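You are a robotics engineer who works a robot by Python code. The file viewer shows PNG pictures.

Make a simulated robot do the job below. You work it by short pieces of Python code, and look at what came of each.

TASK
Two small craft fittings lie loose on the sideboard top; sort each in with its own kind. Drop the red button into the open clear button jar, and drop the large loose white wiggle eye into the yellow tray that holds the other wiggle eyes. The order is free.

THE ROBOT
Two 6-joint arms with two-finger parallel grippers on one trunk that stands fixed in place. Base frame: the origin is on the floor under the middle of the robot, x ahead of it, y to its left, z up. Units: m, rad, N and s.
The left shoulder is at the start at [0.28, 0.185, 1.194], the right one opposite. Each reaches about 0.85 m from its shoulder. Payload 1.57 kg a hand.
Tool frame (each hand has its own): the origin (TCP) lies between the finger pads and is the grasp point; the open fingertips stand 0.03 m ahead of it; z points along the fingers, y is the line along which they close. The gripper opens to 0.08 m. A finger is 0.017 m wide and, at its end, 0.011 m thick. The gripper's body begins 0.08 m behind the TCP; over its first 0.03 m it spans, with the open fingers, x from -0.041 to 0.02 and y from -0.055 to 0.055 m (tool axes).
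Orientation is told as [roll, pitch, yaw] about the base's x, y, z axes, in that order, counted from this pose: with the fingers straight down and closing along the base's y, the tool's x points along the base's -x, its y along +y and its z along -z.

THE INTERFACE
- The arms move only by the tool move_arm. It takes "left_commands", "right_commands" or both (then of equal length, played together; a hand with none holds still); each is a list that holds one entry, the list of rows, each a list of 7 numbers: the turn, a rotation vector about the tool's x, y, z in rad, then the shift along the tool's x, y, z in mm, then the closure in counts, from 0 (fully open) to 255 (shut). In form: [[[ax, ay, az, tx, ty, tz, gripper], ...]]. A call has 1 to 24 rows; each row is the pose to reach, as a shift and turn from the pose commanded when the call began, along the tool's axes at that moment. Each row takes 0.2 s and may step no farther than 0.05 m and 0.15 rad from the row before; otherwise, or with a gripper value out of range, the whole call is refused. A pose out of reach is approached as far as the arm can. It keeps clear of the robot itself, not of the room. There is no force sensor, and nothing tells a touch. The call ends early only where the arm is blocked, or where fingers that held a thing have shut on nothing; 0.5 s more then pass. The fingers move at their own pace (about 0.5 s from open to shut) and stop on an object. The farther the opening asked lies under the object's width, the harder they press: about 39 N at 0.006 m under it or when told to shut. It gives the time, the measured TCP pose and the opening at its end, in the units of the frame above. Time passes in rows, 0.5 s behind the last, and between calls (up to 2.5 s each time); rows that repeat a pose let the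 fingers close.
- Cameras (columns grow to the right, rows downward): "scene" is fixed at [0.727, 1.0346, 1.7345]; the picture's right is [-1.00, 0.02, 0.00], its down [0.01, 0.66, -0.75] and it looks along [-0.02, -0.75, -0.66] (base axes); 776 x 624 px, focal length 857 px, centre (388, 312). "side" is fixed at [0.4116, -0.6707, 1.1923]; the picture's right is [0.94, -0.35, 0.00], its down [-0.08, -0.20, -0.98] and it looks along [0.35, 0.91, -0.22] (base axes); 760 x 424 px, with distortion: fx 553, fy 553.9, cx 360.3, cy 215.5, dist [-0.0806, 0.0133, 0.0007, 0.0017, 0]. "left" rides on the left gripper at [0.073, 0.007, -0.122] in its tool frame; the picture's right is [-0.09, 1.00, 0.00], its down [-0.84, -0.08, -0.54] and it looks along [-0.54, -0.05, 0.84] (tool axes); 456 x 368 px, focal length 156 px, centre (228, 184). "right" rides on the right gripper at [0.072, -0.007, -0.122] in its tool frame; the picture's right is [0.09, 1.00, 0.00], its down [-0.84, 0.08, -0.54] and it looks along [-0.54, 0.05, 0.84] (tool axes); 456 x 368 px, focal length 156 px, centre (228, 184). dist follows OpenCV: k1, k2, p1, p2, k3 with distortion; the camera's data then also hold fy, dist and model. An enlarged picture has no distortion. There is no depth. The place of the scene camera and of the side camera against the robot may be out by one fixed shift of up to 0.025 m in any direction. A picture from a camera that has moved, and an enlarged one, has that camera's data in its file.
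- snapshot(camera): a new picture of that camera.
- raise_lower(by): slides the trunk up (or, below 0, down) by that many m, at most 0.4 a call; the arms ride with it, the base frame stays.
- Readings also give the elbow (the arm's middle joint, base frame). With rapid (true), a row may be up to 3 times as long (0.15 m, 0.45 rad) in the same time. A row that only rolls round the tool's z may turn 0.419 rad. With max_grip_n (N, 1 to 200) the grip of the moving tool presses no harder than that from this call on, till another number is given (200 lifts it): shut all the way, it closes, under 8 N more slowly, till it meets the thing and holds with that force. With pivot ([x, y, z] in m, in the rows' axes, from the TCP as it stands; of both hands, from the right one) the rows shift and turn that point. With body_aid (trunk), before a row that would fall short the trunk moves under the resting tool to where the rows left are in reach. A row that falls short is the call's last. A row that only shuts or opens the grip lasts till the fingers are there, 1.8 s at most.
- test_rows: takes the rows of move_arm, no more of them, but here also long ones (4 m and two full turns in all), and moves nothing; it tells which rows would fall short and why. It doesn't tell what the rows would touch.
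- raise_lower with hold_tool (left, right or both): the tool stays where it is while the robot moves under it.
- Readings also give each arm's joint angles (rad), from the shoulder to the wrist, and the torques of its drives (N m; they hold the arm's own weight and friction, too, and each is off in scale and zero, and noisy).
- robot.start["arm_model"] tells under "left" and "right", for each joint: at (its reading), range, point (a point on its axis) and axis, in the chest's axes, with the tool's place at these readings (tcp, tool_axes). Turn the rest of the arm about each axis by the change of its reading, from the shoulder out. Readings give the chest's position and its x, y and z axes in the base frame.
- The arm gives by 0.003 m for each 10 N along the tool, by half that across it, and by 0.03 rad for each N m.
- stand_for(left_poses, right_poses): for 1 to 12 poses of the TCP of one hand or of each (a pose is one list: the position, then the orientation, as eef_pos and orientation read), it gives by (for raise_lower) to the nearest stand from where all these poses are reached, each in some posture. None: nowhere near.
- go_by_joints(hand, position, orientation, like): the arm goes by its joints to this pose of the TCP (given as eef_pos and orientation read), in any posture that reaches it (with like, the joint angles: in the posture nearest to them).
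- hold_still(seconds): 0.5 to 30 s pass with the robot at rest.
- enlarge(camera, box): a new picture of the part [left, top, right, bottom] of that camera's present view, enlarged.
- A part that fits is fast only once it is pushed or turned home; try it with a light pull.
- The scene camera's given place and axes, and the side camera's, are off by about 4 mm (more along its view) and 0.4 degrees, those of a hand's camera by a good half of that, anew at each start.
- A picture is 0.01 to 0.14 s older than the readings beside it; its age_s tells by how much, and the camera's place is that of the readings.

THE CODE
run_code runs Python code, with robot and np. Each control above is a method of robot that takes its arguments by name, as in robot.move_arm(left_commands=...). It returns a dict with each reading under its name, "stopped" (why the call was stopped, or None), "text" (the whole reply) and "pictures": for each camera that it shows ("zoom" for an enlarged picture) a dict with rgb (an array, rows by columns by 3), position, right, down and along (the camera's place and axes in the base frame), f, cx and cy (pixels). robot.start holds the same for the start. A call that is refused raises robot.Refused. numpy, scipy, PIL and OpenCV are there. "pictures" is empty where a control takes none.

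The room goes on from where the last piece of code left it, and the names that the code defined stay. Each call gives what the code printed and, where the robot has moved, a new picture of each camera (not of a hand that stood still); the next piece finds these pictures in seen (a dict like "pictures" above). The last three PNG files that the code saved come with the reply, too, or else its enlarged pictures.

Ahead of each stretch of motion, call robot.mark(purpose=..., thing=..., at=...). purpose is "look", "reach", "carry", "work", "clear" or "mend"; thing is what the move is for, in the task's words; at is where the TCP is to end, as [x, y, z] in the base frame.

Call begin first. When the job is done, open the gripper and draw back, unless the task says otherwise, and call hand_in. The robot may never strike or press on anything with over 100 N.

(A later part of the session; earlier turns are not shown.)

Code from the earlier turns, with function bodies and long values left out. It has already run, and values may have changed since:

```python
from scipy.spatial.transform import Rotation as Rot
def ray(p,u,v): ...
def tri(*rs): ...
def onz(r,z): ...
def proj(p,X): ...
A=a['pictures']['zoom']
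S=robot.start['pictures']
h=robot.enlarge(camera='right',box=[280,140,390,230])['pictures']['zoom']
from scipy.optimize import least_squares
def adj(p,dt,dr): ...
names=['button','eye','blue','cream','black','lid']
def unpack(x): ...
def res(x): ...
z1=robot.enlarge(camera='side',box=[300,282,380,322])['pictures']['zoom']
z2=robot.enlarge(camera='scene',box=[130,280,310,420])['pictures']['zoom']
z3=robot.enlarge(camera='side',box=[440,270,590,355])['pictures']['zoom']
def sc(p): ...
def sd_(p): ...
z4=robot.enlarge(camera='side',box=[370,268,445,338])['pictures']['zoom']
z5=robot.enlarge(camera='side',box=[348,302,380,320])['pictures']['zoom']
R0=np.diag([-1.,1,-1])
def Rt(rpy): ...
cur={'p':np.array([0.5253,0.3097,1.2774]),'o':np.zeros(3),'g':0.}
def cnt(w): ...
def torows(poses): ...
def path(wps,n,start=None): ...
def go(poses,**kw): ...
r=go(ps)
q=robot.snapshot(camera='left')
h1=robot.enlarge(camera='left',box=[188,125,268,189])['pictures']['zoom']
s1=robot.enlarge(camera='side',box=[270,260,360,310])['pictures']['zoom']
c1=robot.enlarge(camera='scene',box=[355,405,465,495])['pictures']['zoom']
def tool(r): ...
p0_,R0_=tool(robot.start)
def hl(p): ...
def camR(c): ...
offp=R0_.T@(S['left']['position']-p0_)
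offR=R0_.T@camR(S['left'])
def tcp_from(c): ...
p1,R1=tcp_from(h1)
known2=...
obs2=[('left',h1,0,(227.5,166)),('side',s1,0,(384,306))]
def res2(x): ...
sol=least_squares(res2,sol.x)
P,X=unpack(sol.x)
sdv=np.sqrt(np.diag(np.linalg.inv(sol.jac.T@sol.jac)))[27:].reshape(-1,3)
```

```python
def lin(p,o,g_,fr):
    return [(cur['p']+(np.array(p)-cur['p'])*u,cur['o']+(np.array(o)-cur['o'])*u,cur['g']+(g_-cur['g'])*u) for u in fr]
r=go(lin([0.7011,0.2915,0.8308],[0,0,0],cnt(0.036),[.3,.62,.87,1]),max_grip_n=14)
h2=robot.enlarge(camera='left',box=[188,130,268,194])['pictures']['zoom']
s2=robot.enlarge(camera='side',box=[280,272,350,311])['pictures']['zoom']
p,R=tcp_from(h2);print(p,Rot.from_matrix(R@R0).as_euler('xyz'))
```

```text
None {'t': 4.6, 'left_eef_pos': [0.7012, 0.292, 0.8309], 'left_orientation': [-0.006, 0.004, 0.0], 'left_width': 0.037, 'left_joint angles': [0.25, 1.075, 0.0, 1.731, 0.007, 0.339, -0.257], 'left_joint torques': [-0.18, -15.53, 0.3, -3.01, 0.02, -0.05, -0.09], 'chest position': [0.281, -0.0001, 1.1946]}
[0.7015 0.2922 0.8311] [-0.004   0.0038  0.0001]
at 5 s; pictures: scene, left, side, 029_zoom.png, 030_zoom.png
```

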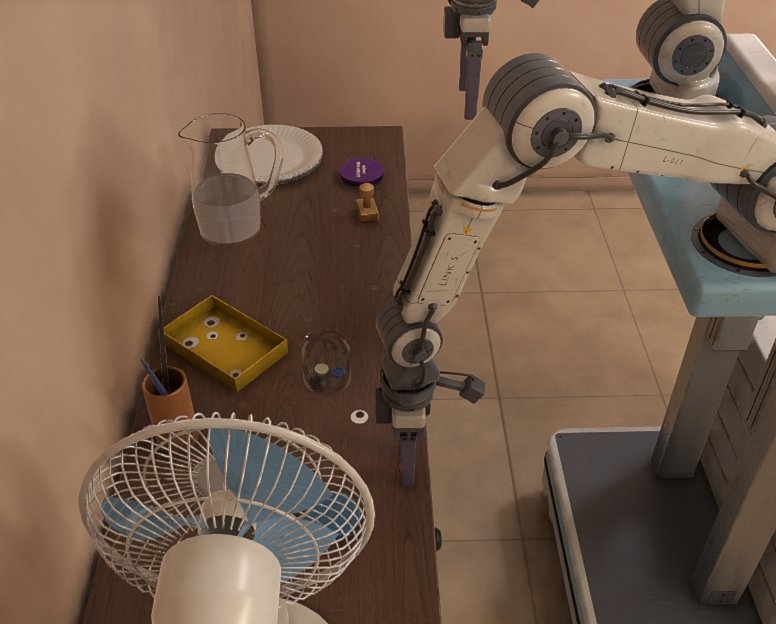

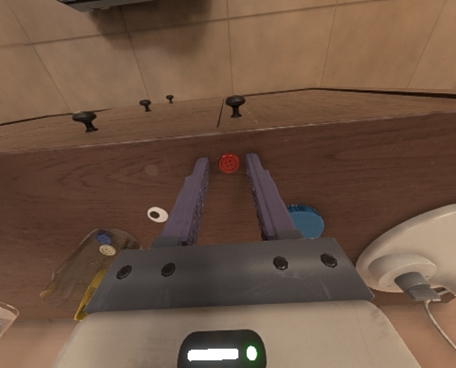

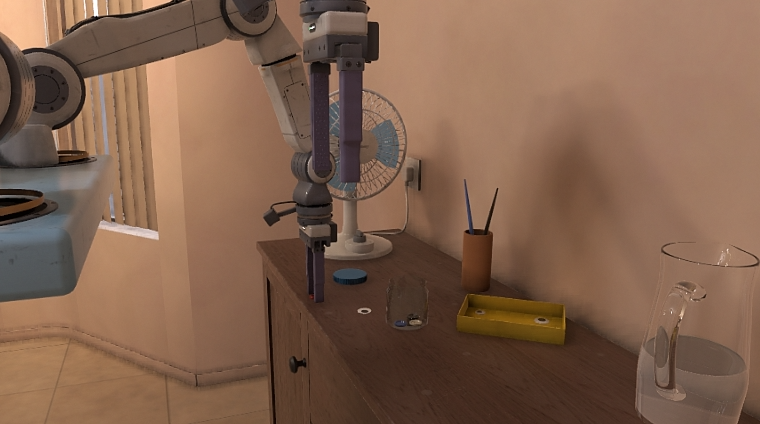

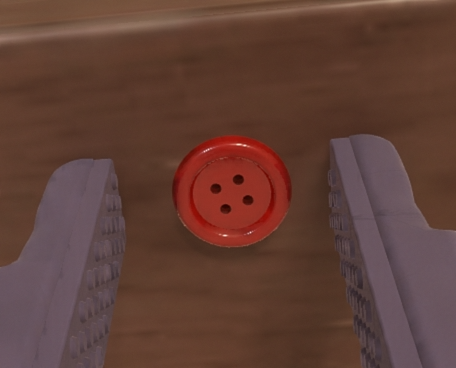

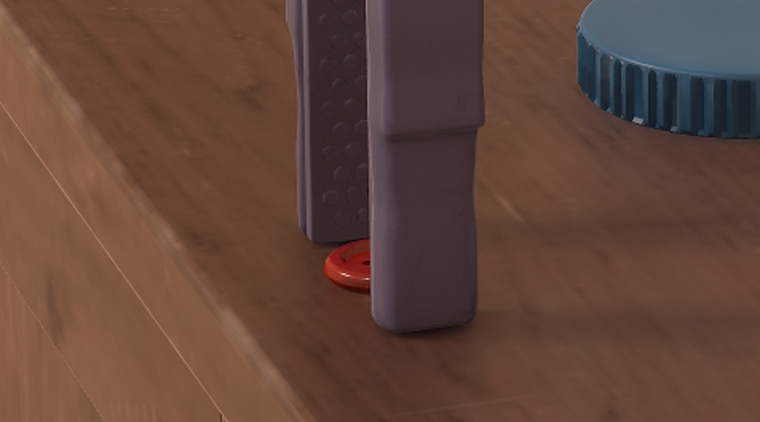

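```python
pg=[0.7008,0.2918,0.8302]
r=go([(pg,[0,0,0],cnt(0.028)),(pg,[0,0,0],255)],max_grip_n=14)
h2=robot.enlarge(camera='left',box=[188,130,268,194])['pictures']['zoom']
s2=robot.enlarge(camera='side',box=[280,272,350,311])['pictures']['zoom']
p,R=tcp_from(h2);print(p,Rot.from_matrix(R@R0).as_euler('xyz'))
```

```text
None {'t': 6.5, 'left_eef_pos': [0.7007, 0.2922, 0.8305], 'left_orientation': [-0.006, 0.004, 0.0], 'left_width': 0.0207, 'left_joint angles': [0.251, 1.075, 0.0, 1.733, 0.007, 0.337, -0.258], 'left_joint torques': [-0.21, -15.3, 0.3, -3.17, 0.02, 0.1, -0.01], 'chest position': [0.281, -0.0001, 1.1946]}
[0.701  0.2924 0.8308] [-0.0041  0.0039  0.0001]
at 6 s; pictures: scene, left, side, 033_zoom.png, 034_zoom.png
```

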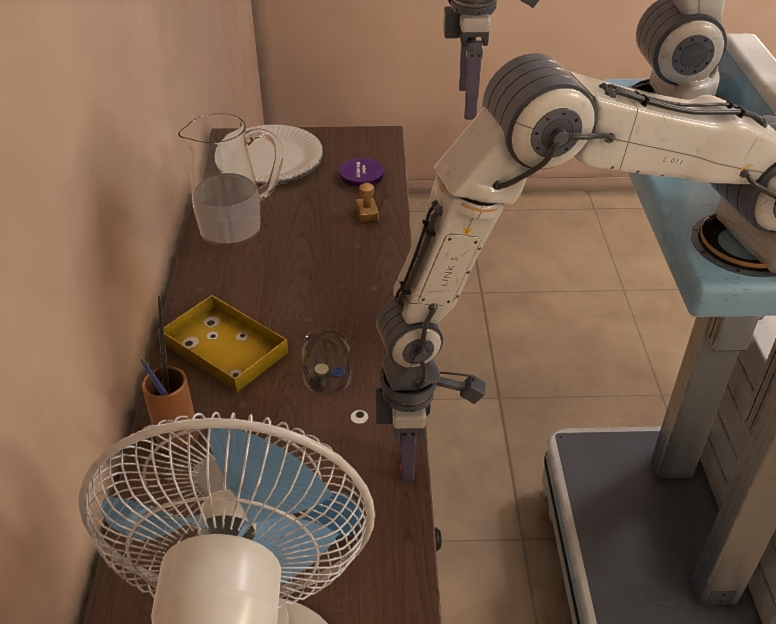

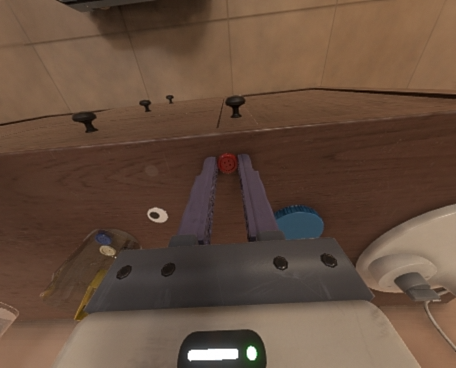

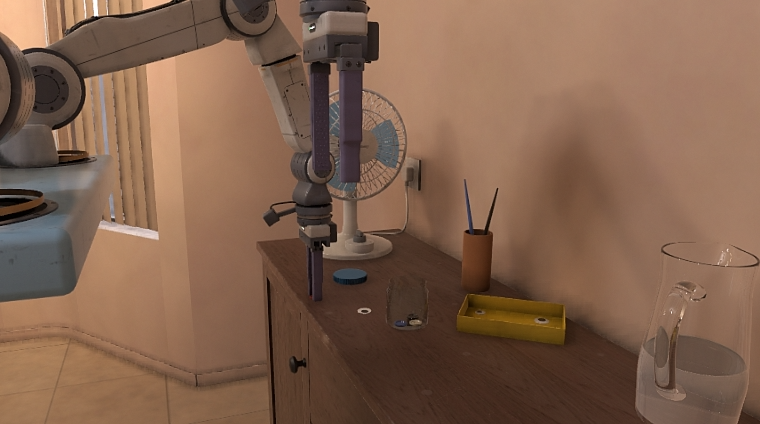

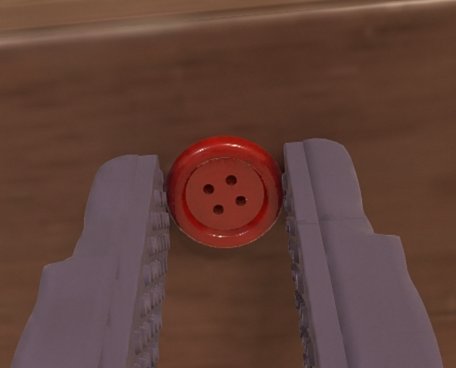

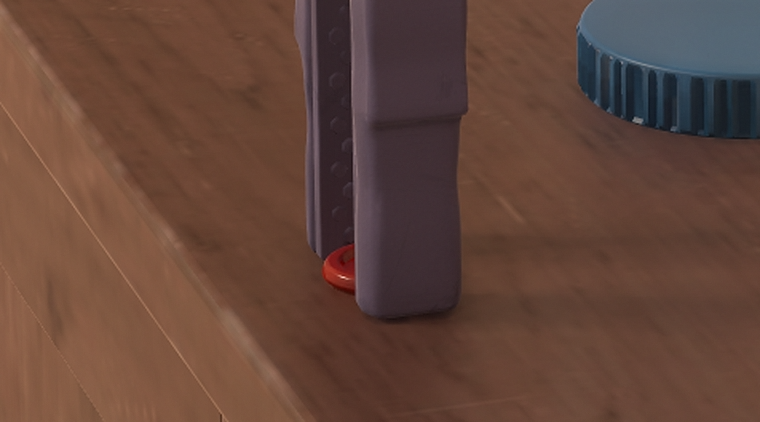

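```python
J=tri(ray(sc(A),261,84),ray(sd_(z4),380,80));print(J);J=J[0]
tgt=[J[0],J[1],0.912]
ps=path([([0.703,0.288,0.865],[0,0,0],255),([0.725,0.253,0.913],[0,0,0],255),([0.775,0.177,0.93],[0,0,0],255),(tgt,[0,0,0],255)],11)
print(np.array([p[0] for p in ps]))
print(robot.test_rows(left_commands=[torows(ps)])['text'])
robot.mark(purpose='carry',thing='red button',at=[float(v) for v in tgt])
r=go(ps)
h3=robot.enlarge(camera='left',box=[168,115,308,228])['pictures']['zoom']
s3=robot.enlarge(camera='side',box=[335,255,480,336])['pictures']['zoom']
c3=robot.enlarge(camera='scene',box=[265,300,390,400])['pictures']['zoom']
p,R=tcp_from(h3);print(p,Rot.from_matrix(R@R0).as_euler('xyz'))
```

```text
(array([0.8124, 0.118 , 0.8748]), [0.0004, 0.0004])
[[0.7009 0.2916 0.8382]
 [0.7021 0.2895 0.8564]
 [0.7072 0.2812 0.8827]
 [0.7199 0.261  0.9078]
 [0.7345 0.2384 0.9189]
 [0.7522 0.2116 0.9262]
 [0.7706 0.1837 0.9298]
 [0.7876 0.1574 0.9277]
 [0.8015 0.1355 0.9205]
 [0.8097 0.1224 0.9143]
 [0.8124 0.118  0.912 ]]
every row is in reach
None {'t': 9.2, 'left_eef_pos': [0.8105, 0.119, 0.9103], 'left_orientation': [-0.004, 0.002, 0.0], 'left_width': 0.0207, 'left_joint angles': [-0.122, 1.08, 0.0, 1.285, 0.002, 0.78, 0.12], 'left_joint torques': [-0.77, -17.38, 0.2, -4.9, 0.11, 0.1, -0.03], 'chest position': [0.281, -0.0001, 1.1946]}
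[0.8127 0.1184 0.9103] [-0.003   0.0028 -0.0002]
at 9 s; pictures: scene, left, side, 038_zoom.png, 039_zoom.png, 040_zoom.png
```

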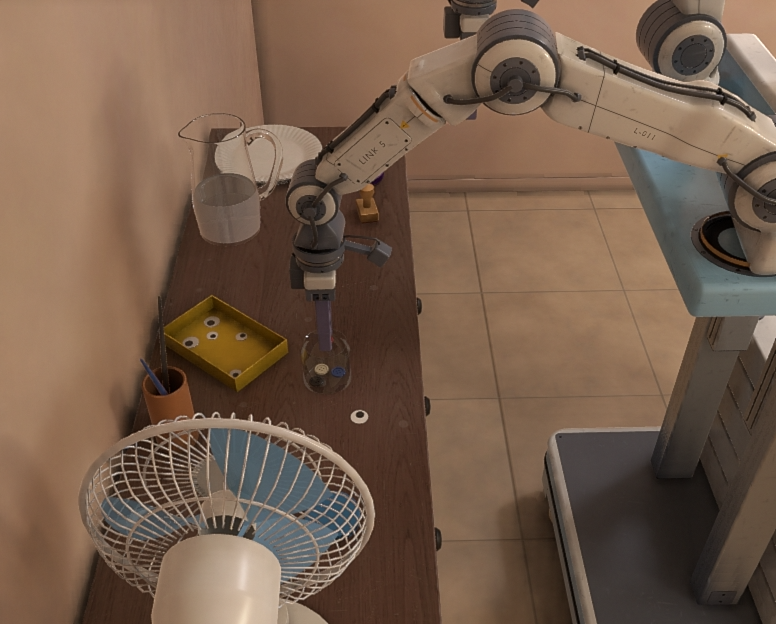

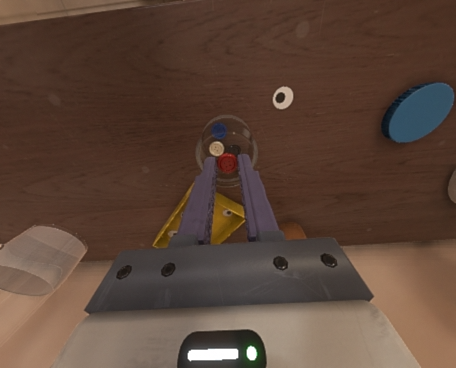

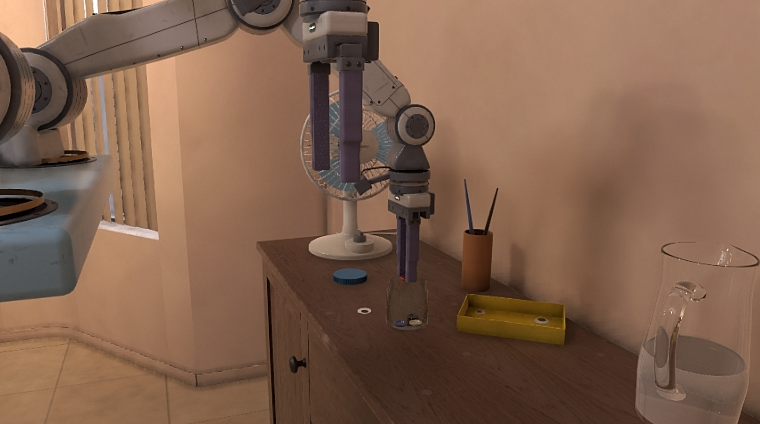

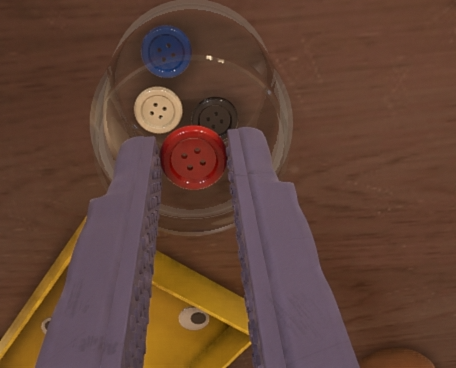

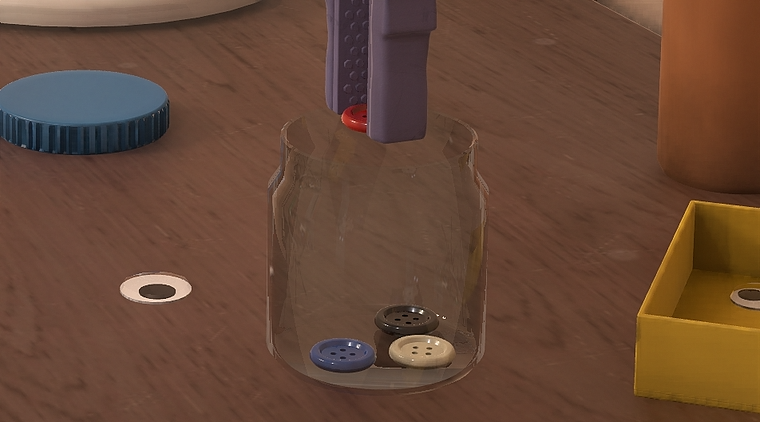

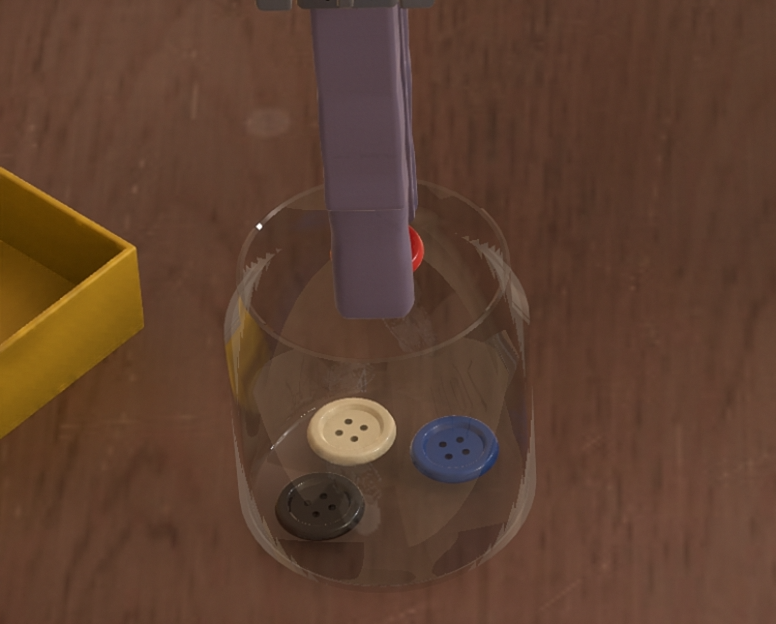

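```python
robot.mark(purpose='clear',thing='red button',at=[float(v) for v in cur['p']])
r=go([(cur['p'],cur['o'],cnt(0.041))])
h4=robot.enlarge(camera='left',box=[190,75,310,172])['pictures']['zoom']
s3=robot.enlarge(camera='side',box=[335,255,480,336])['pictures']['zoom']
c3=robot.enlarge(camera='scene',box=[265,325,395,430])['pictures']['zoom']
p,R=tcp_from(h4);print(p,Rot.from_matrix(R@R0).as_euler('xyz'))
```

```text
None {'t': 9.7, 'left_eef_pos': [0.8107, 0.1188, 0.9101], 'left_orientation': [-0.004, 0.002, 0.0], 'left_width': 0.0408, 'left_joint angles': [-0.122, 1.08, 0.0, 1.283, 0.002, 0.78, 0.12], 'left_joint torques': [-0.16, -17.55, 0.21, -5.06, 0.01, 0.06, -0.06], 'chest position': [0.281, -0.0001, 1.1946]}
[0.8129 0.1183 0.9101] [-0.0031  0.0029 -0.0003]
at 10 s; pictures: scene, left, side, 043_zoom.png, 044_zoom.png, 045_zoom.png
```

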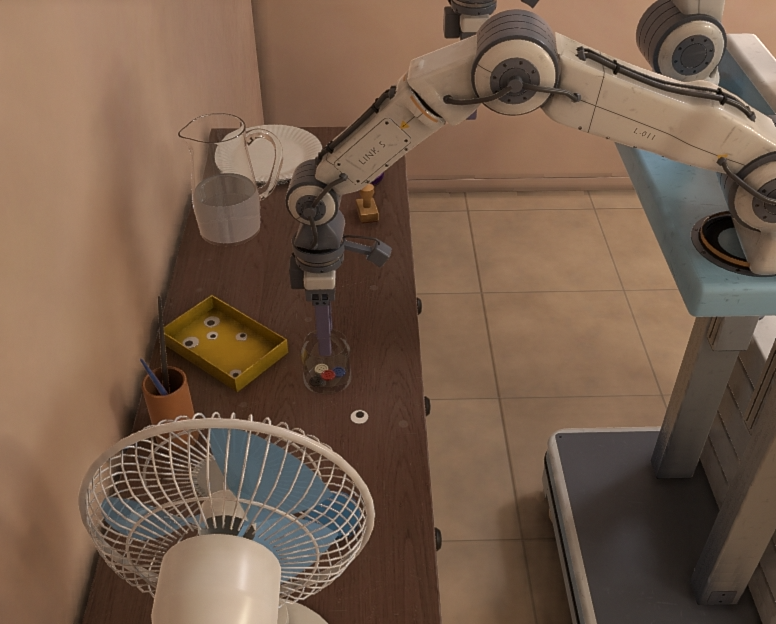

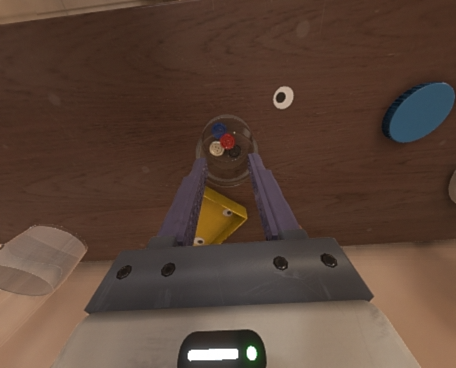

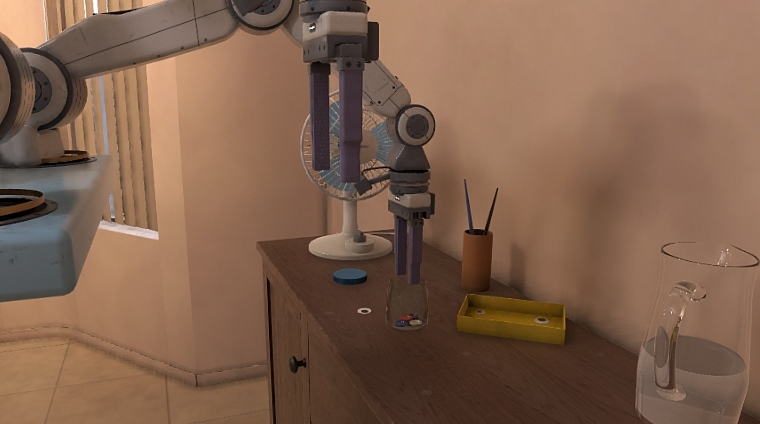

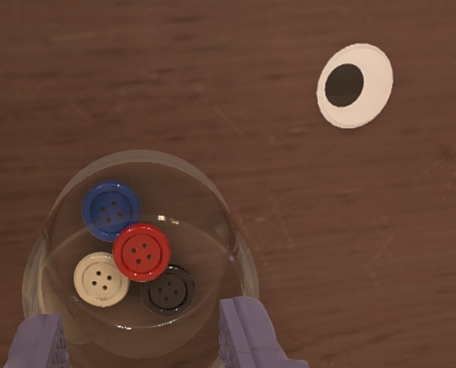

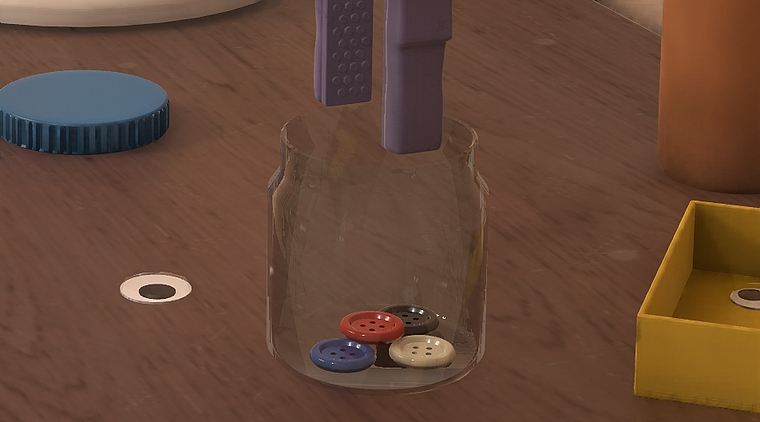

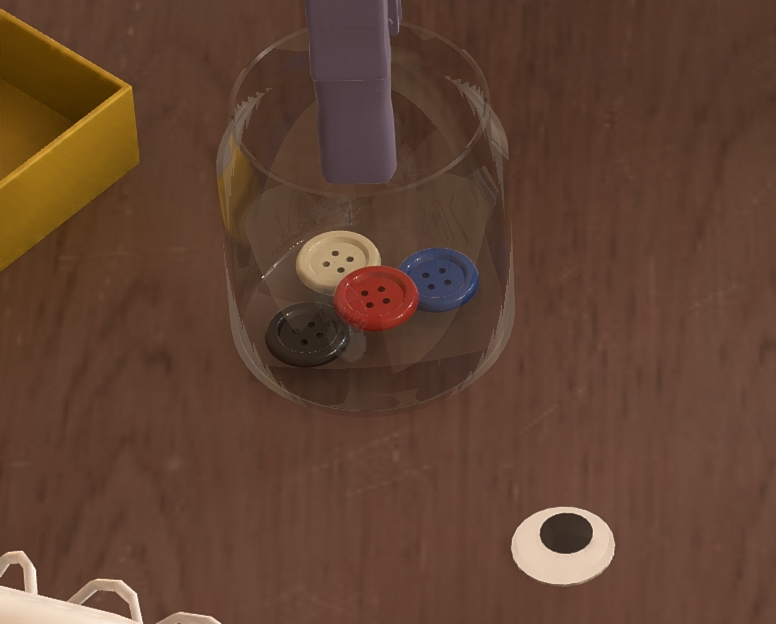

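```python
print(onz(ray(hl(h4),355,85.5),0.8005),tri(ray(sc(c3),563,545),ray(sd_(s3),156,288.5)))
tgt=[0.7647,0.195,0.833];g_=cnt(0.041);O=[0,0,0]
ps=[([0.808,0.125,0.918],O,g_),([0.797,0.143,0.924],O,g_),([0.782,0.167,0.924],O,g_),([0.769,0.188,0.915],O,g_),([0.765,0.1945,0.893],O,g_),([0.7647,0.195,0.868],O,g_),([0.7647,0.195,0.849],O,g_),([0.7647,0.195,0.838],O,g_),(tgt,O,g_)]
robot.mark(purpose='reach',thing='large loose white wiggle eye',at=[0.7647,0.195,0.83])
r=go(ps)
h2=robot.enlarge(camera='left',box=[188,130,268,194])['pictures']['zoom']
s2=robot.enlarge(camera='side',box=[330,286,400,325])['pictures']['zoom']
c2=robot.enlarge(camera='scene',box=[315,375,405,447])['pictures']['zoom']
p,R=tcp_from(h2);print(p,Rot.from_matrix(R@R0).as_euler('xyz'))
```

```text
[0.764  0.1956 0.8005] (array([0.7646, 0.195 , 0.8002]), [0.0001, 0.0001])
None {'t': 12.0, 'left_eef_pos': [0.7644, 0.1947, 0.8321], 'left_orientation': [-0.004, 0.002, 0.0], 'left_width': 0.0408, 'left_joint angles': [0.019, 1.147, 0.0, 1.497, 0.002, 0.499, -0.021], 'left_joint torques': [-0.53, -16.74, 0.31, -3.84, -0.01, -0.07, 0.0], 'chest position': [0.281, -0.0001, 1.1946]}
[0.7638 0.1923 0.8325] [-0.0033  0.0021  0.0005]
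at 12 s; pictures: scene, left, side, 048_zoom.png, 049_zoom.png, 050_zoom.png
```

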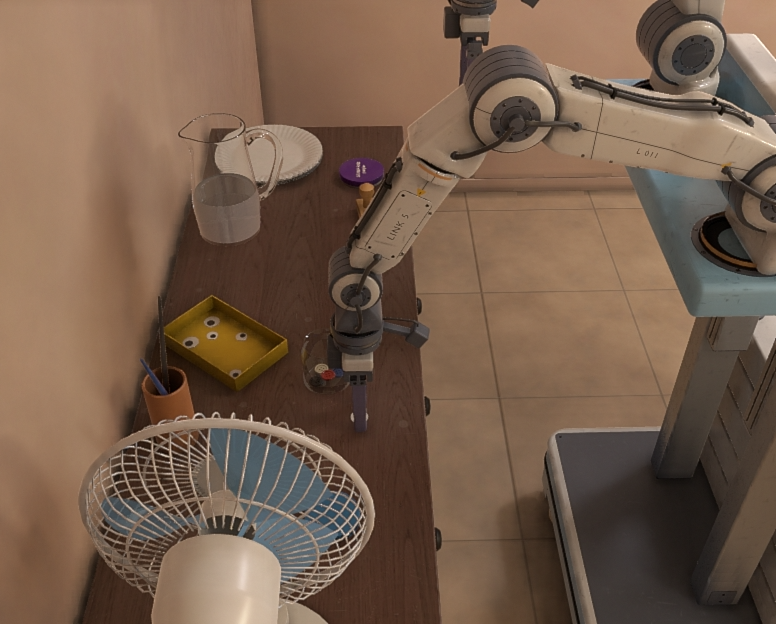

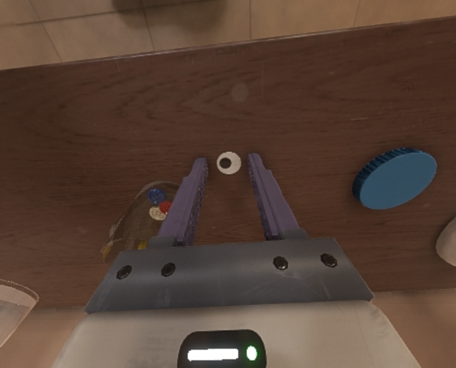

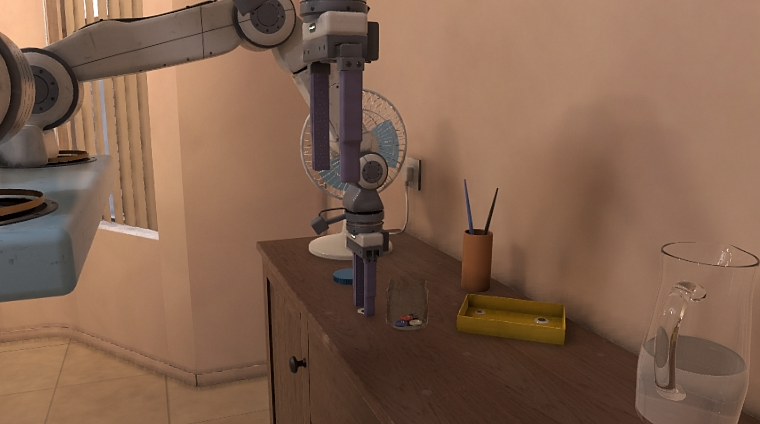

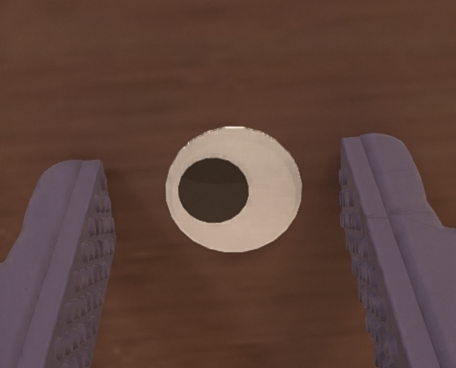

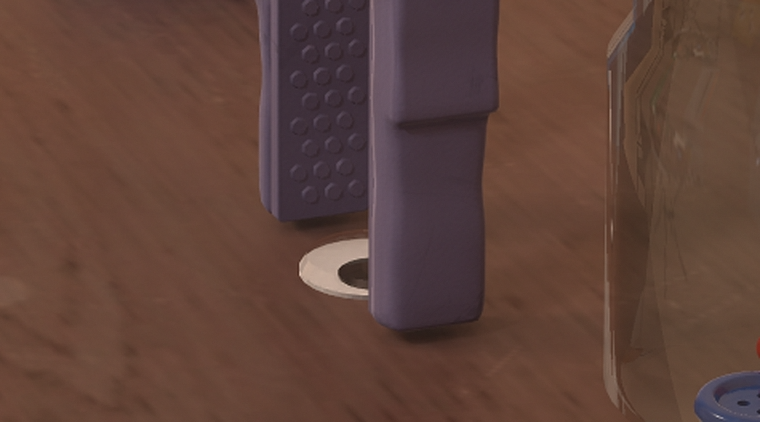

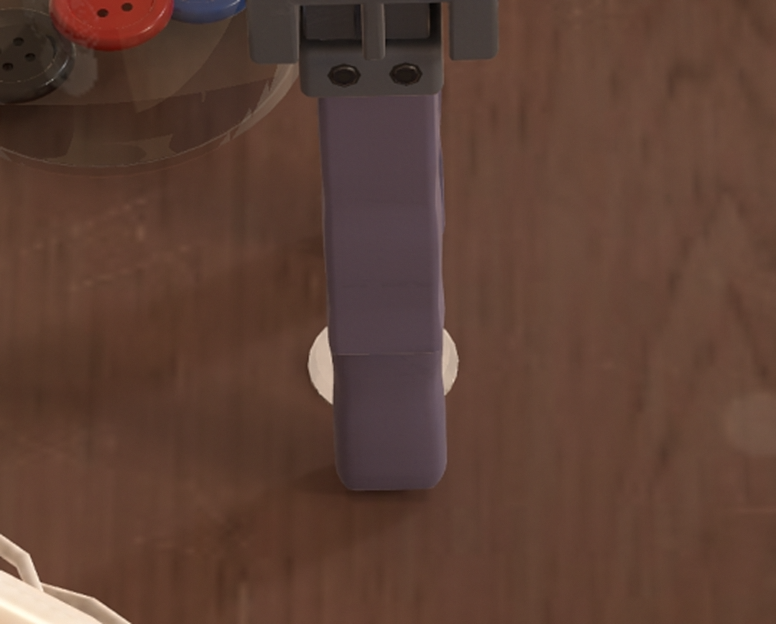

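```python
pg=[0.7651,0.1961,0.8302]
r=go([(pg,O,cnt(0.037)),(pg,O,cnt(0.031)),(pg,O,255)],max_grip_n=10)
h2=robot.enlarge(camera='left',box=[188,130,268,194])['pictures']['zoom']
s2=robot.enlarge(camera='side',box=[330,286,400,325])['pictures']['zoom']
c2=robot.enlarge(camera='scene',box=[315,375,405,447])['pictures']['zoom']
p,R=tcp_from(h2);print(p,Rot.from_matrix(R@R0).as_euler('xyz'))
```

```text
None {'t': 14.0, 'left_eef_pos': [0.7636, 0.1963, 0.8332], 'left_orientation': [0.0, -0.004, 0.0], 'left_width': 0.019, 'left_joint angles': [0.024, 1.145, 0.0, 1.499, 0.0, 0.494, -0.024], 'left_joint torques': [-0.35, -13.27, 0.39, -1.86, -0.06, 0.02, 0.02], 'chest position': [0.2807, -0.0002, 1.1948]}
[0.7655 0.196  0.8344] [-0.001  -0.0028 -0.0004]
at 14 s; pictures: scene, left, side, 053_zoom.png, 054_zoom.png, 055_zoom.png
```

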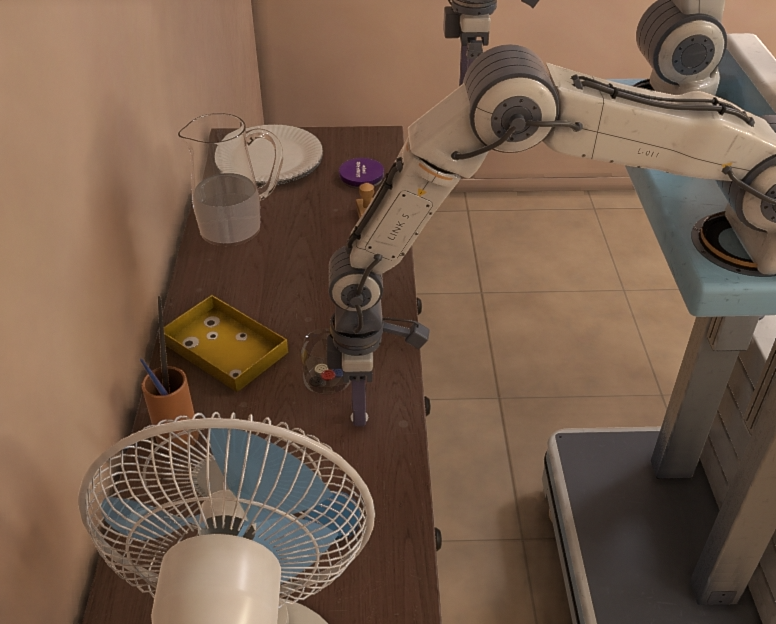

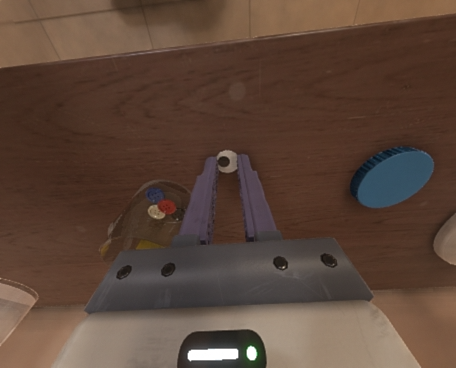

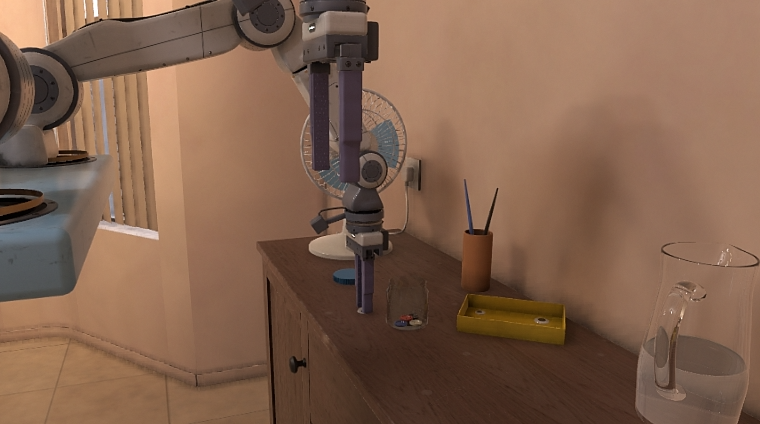

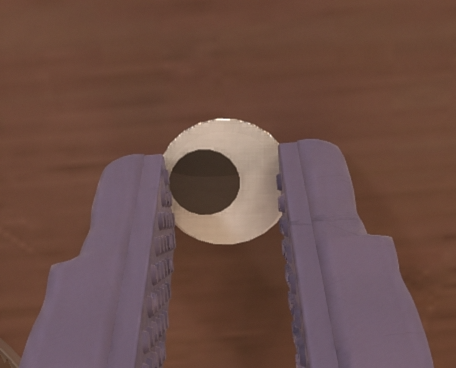

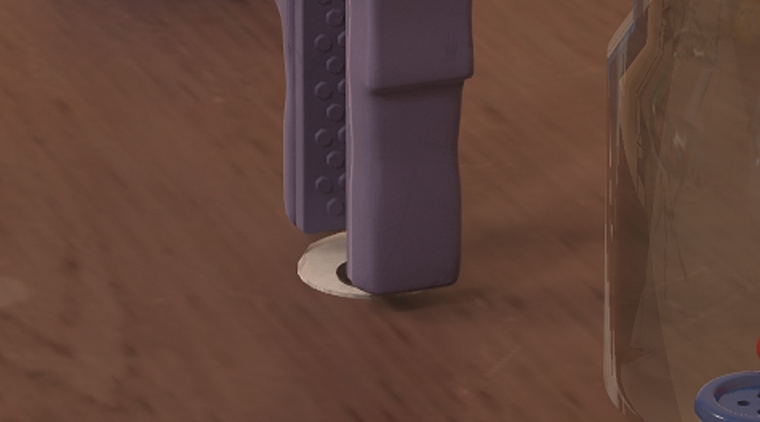

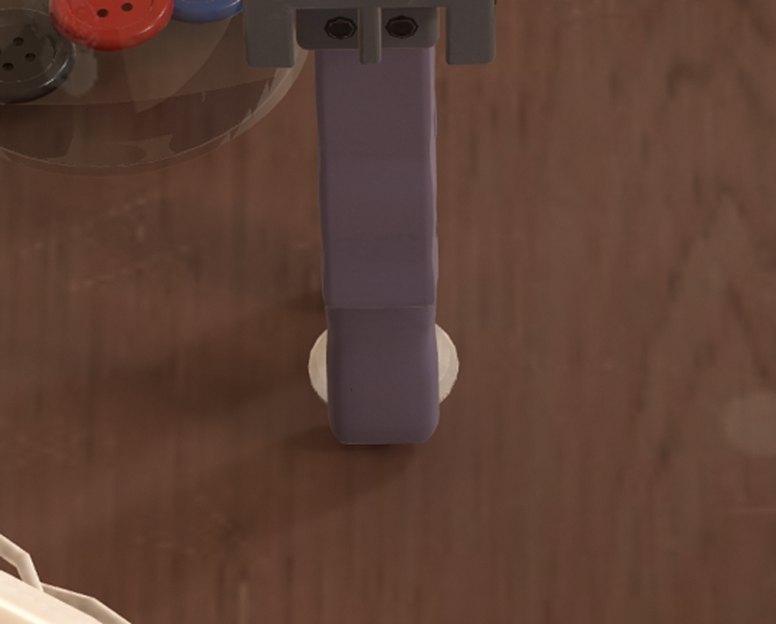

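```python
pg2=[0.7651,0.1958,0.829]
robot.mark(purpose='mend',thing='large loose white wiggle eye',at=pg2)
r=go([(pg,O,cnt(0.032)),(pg2,O,cnt(0.032))])
h2=robot.enlarge(camera='left',box=[188,130,268,194])['pictures']['zoom']
s2=robot.enlarge(camera='side',box=[330,286,400,325])['pictures']['zoom']
c2=robot.enlarge(camera='scene',box=[315,375,405,447])['pictures']['zoom']
p,R=tcp_from(h2);print(p,Rot.from_matrix(R@R0).as_euler('xyz'))
```

```text
None {'t': 14.7, 'left_eef_pos': [0.7635, 0.1962, 0.8303], 'left_orientation': [0.001, 0.001, 0.0], 'left_width': 0.0315, 'left_joint angles': [0.024, 1.152, 0.0, 1.499, 0.0, 0.49, -0.024], 'left_joint torques': [-0.95, -15.74, 0.35, -3.69, 0.07, 0.0, 0.03], 'chest position': [0.2809, -0.0001, 1.1945]}
[0.7637 0.1958 0.8298] [-0.002   0.0003  0.0003]
at 15 s; pictures: scene, left, side, 058_zoom.png, 059_zoom.png, 060_zoom.png
```

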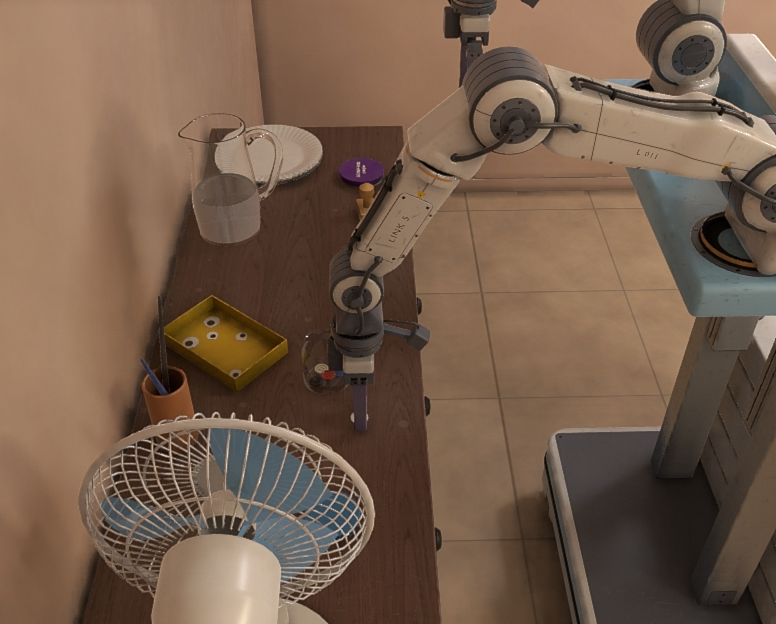

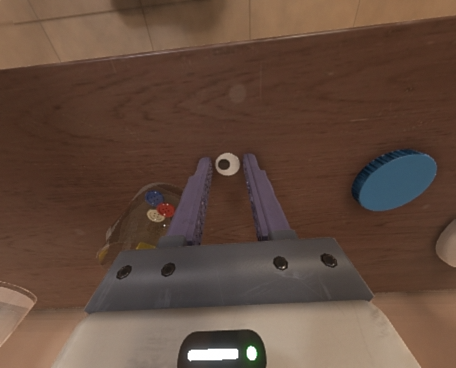

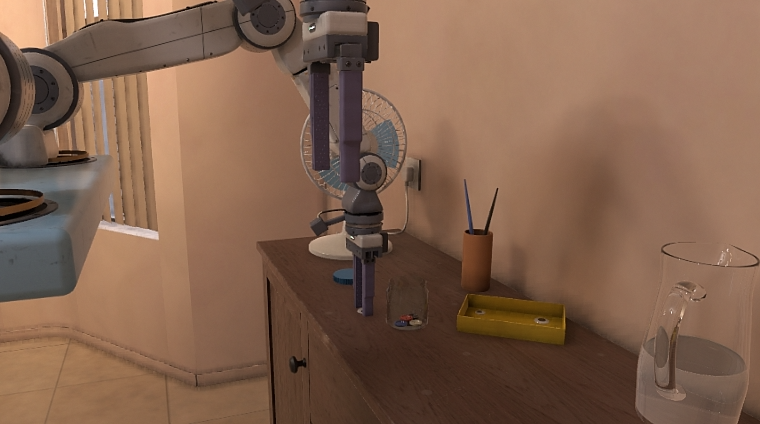

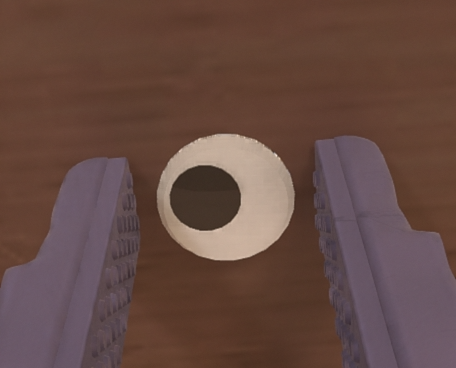

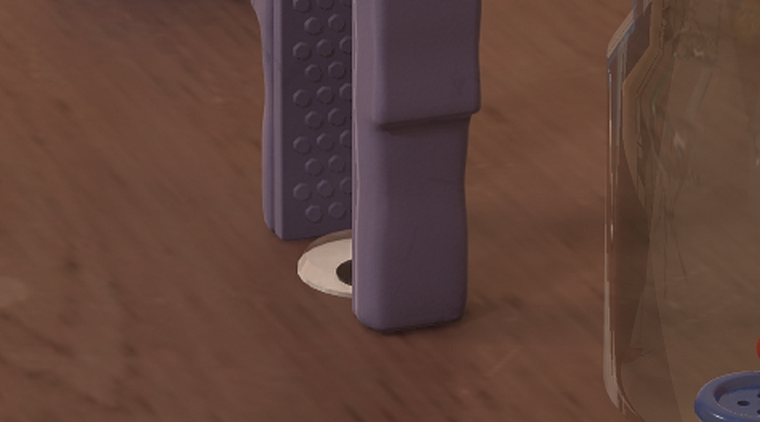

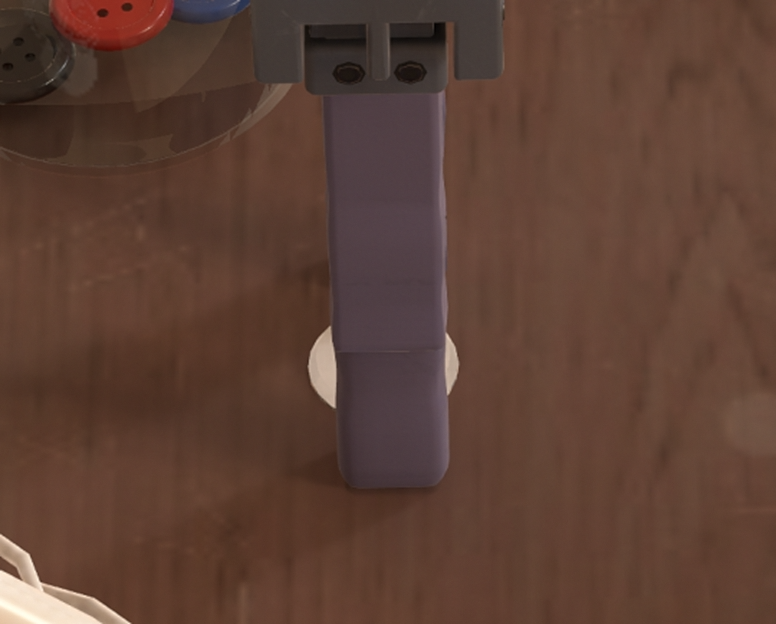

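```python
r=go([(pg2,O,255)],max_grip_n=5)
h2=robot.enlarge(camera='left',box=[188,130,268,194])['pictures']['zoom']
s2=robot.enlarge(camera='side',box=[330,286,400,325])['pictures']['zoom']
c2=robot.enlarge(camera='scene',box=[315,375,405,447])['pictures']['zoom']
p,R=tcp_from(h2);print(p,Rot.from_matrix(R@R0).as_euler('xyz'))
```

```text
None {'t': 15.7, 'left_eef_pos': [0.763, 0.1964, 0.8301], 'left_orientation': [0.001, 0.001, 0.0], 'left_width': 0.0236, 'left_joint angles': [0.021, 1.154, 0.0, 1.496, 0.0, 0.492, -0.021], 'left_joint torques': [-0.45, -14.56, 0.18, -3.12, 0.02, -0.25, -0.06], 'chest position': [0.2808, -0.0002, 1.1946]}
[0.763  0.1947 0.8302] [-0.0031  0.0001  0.0011]
at 16 s; pictures: scene, left, side, 063_zoom.png, 064_zoom.png, 065_zoom.png
```

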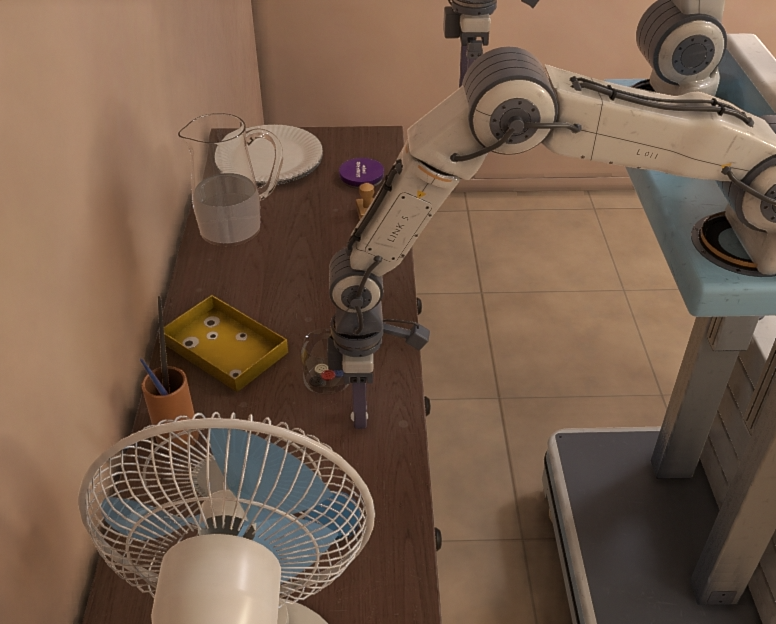

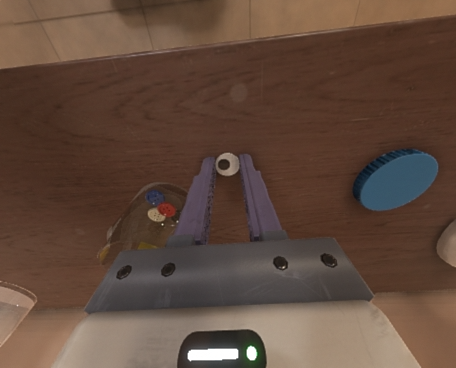

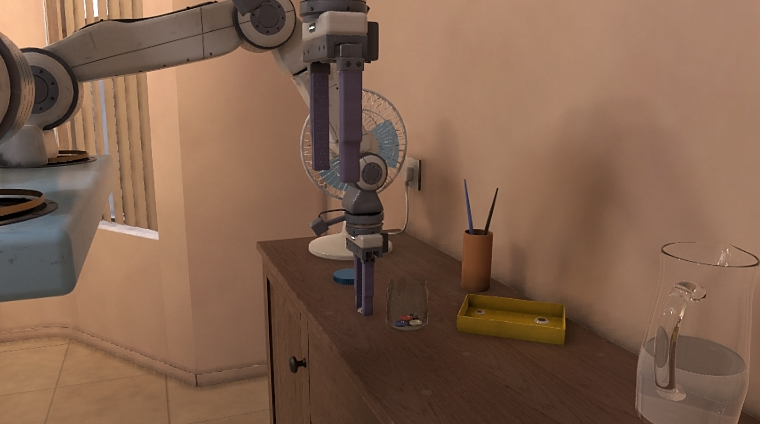

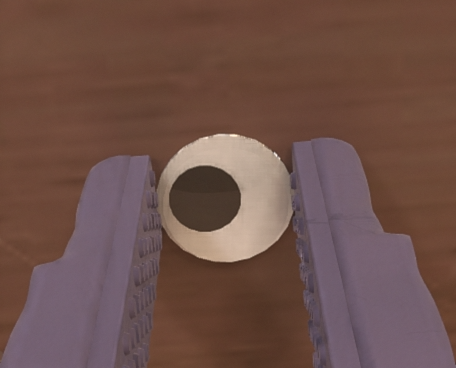

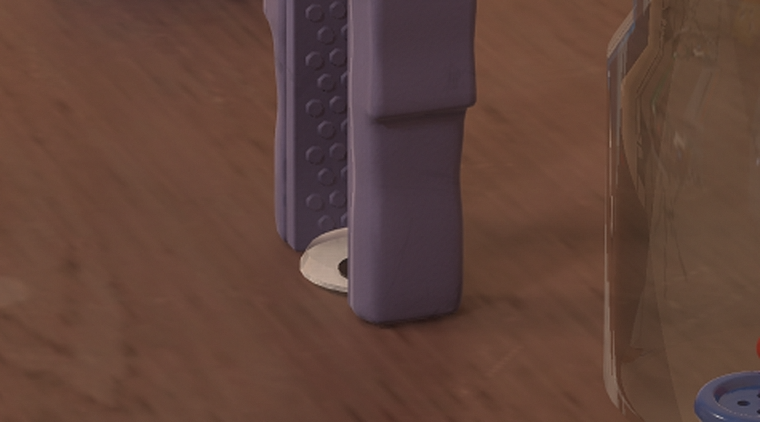

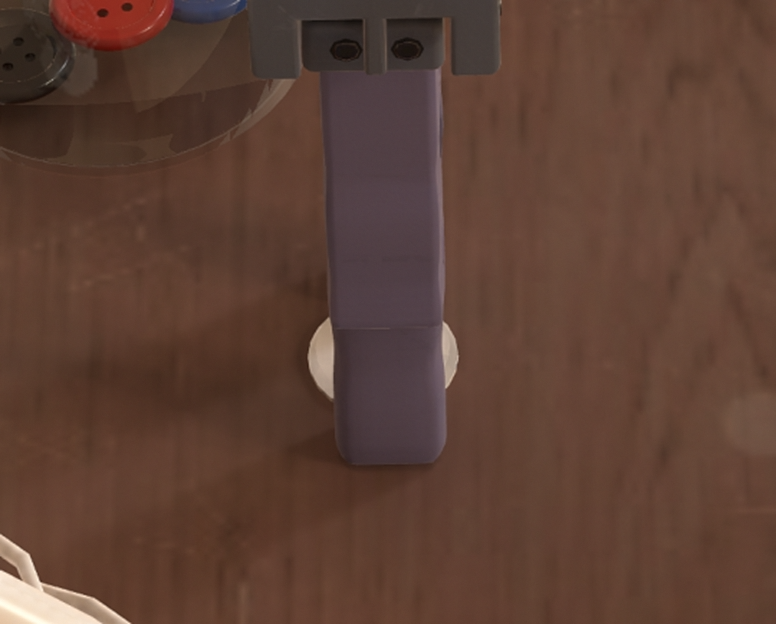

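```python
robot.mark(purpose='carry',thing='large loose white wiggle eye',at=[0.935,0.066,0.845])
r=go(lin([0.7651,0.1965,0.852],O,255,[.12,.45,1]))
h2=robot.enlarge(camera='left',box=[188,130,268,194])['pictures']['zoom']
s2=robot.enlarge(camera='side',box=[330,280,400,319])['pictures']['zoom']
c2=robot.enlarge(camera='scene',box=[315,365,405,437])['pictures']['zoom']
p,R=tcp_from(h2);print(p,Rot.from_matrix(R@R0).as_euler('xyz'))
```

```text
None {'t': 16.9, 'left_eef_pos': [0.7621, 0.1962, 0.8516], 'left_orientation': [0.001, 0.001, 0.0], 'left_width': 0.0237, 'left_joint angles': [0.024, 1.098, 0.0, 1.531, 0.0, 0.511, -0.023], 'left_joint torques': [-0.49, -17.41, 0.24, -3.59, 0.01, 0.13, -0.06], 'chest position': [0.281, -0.0001, 1.1946]}
[0.7617 0.1959 0.85  ] [-0.0013  0.0001 -0.0002]
at 17 s; pictures: scene, left, side, 068_zoom.png, 069_zoom.png, 070_zoom.png
```

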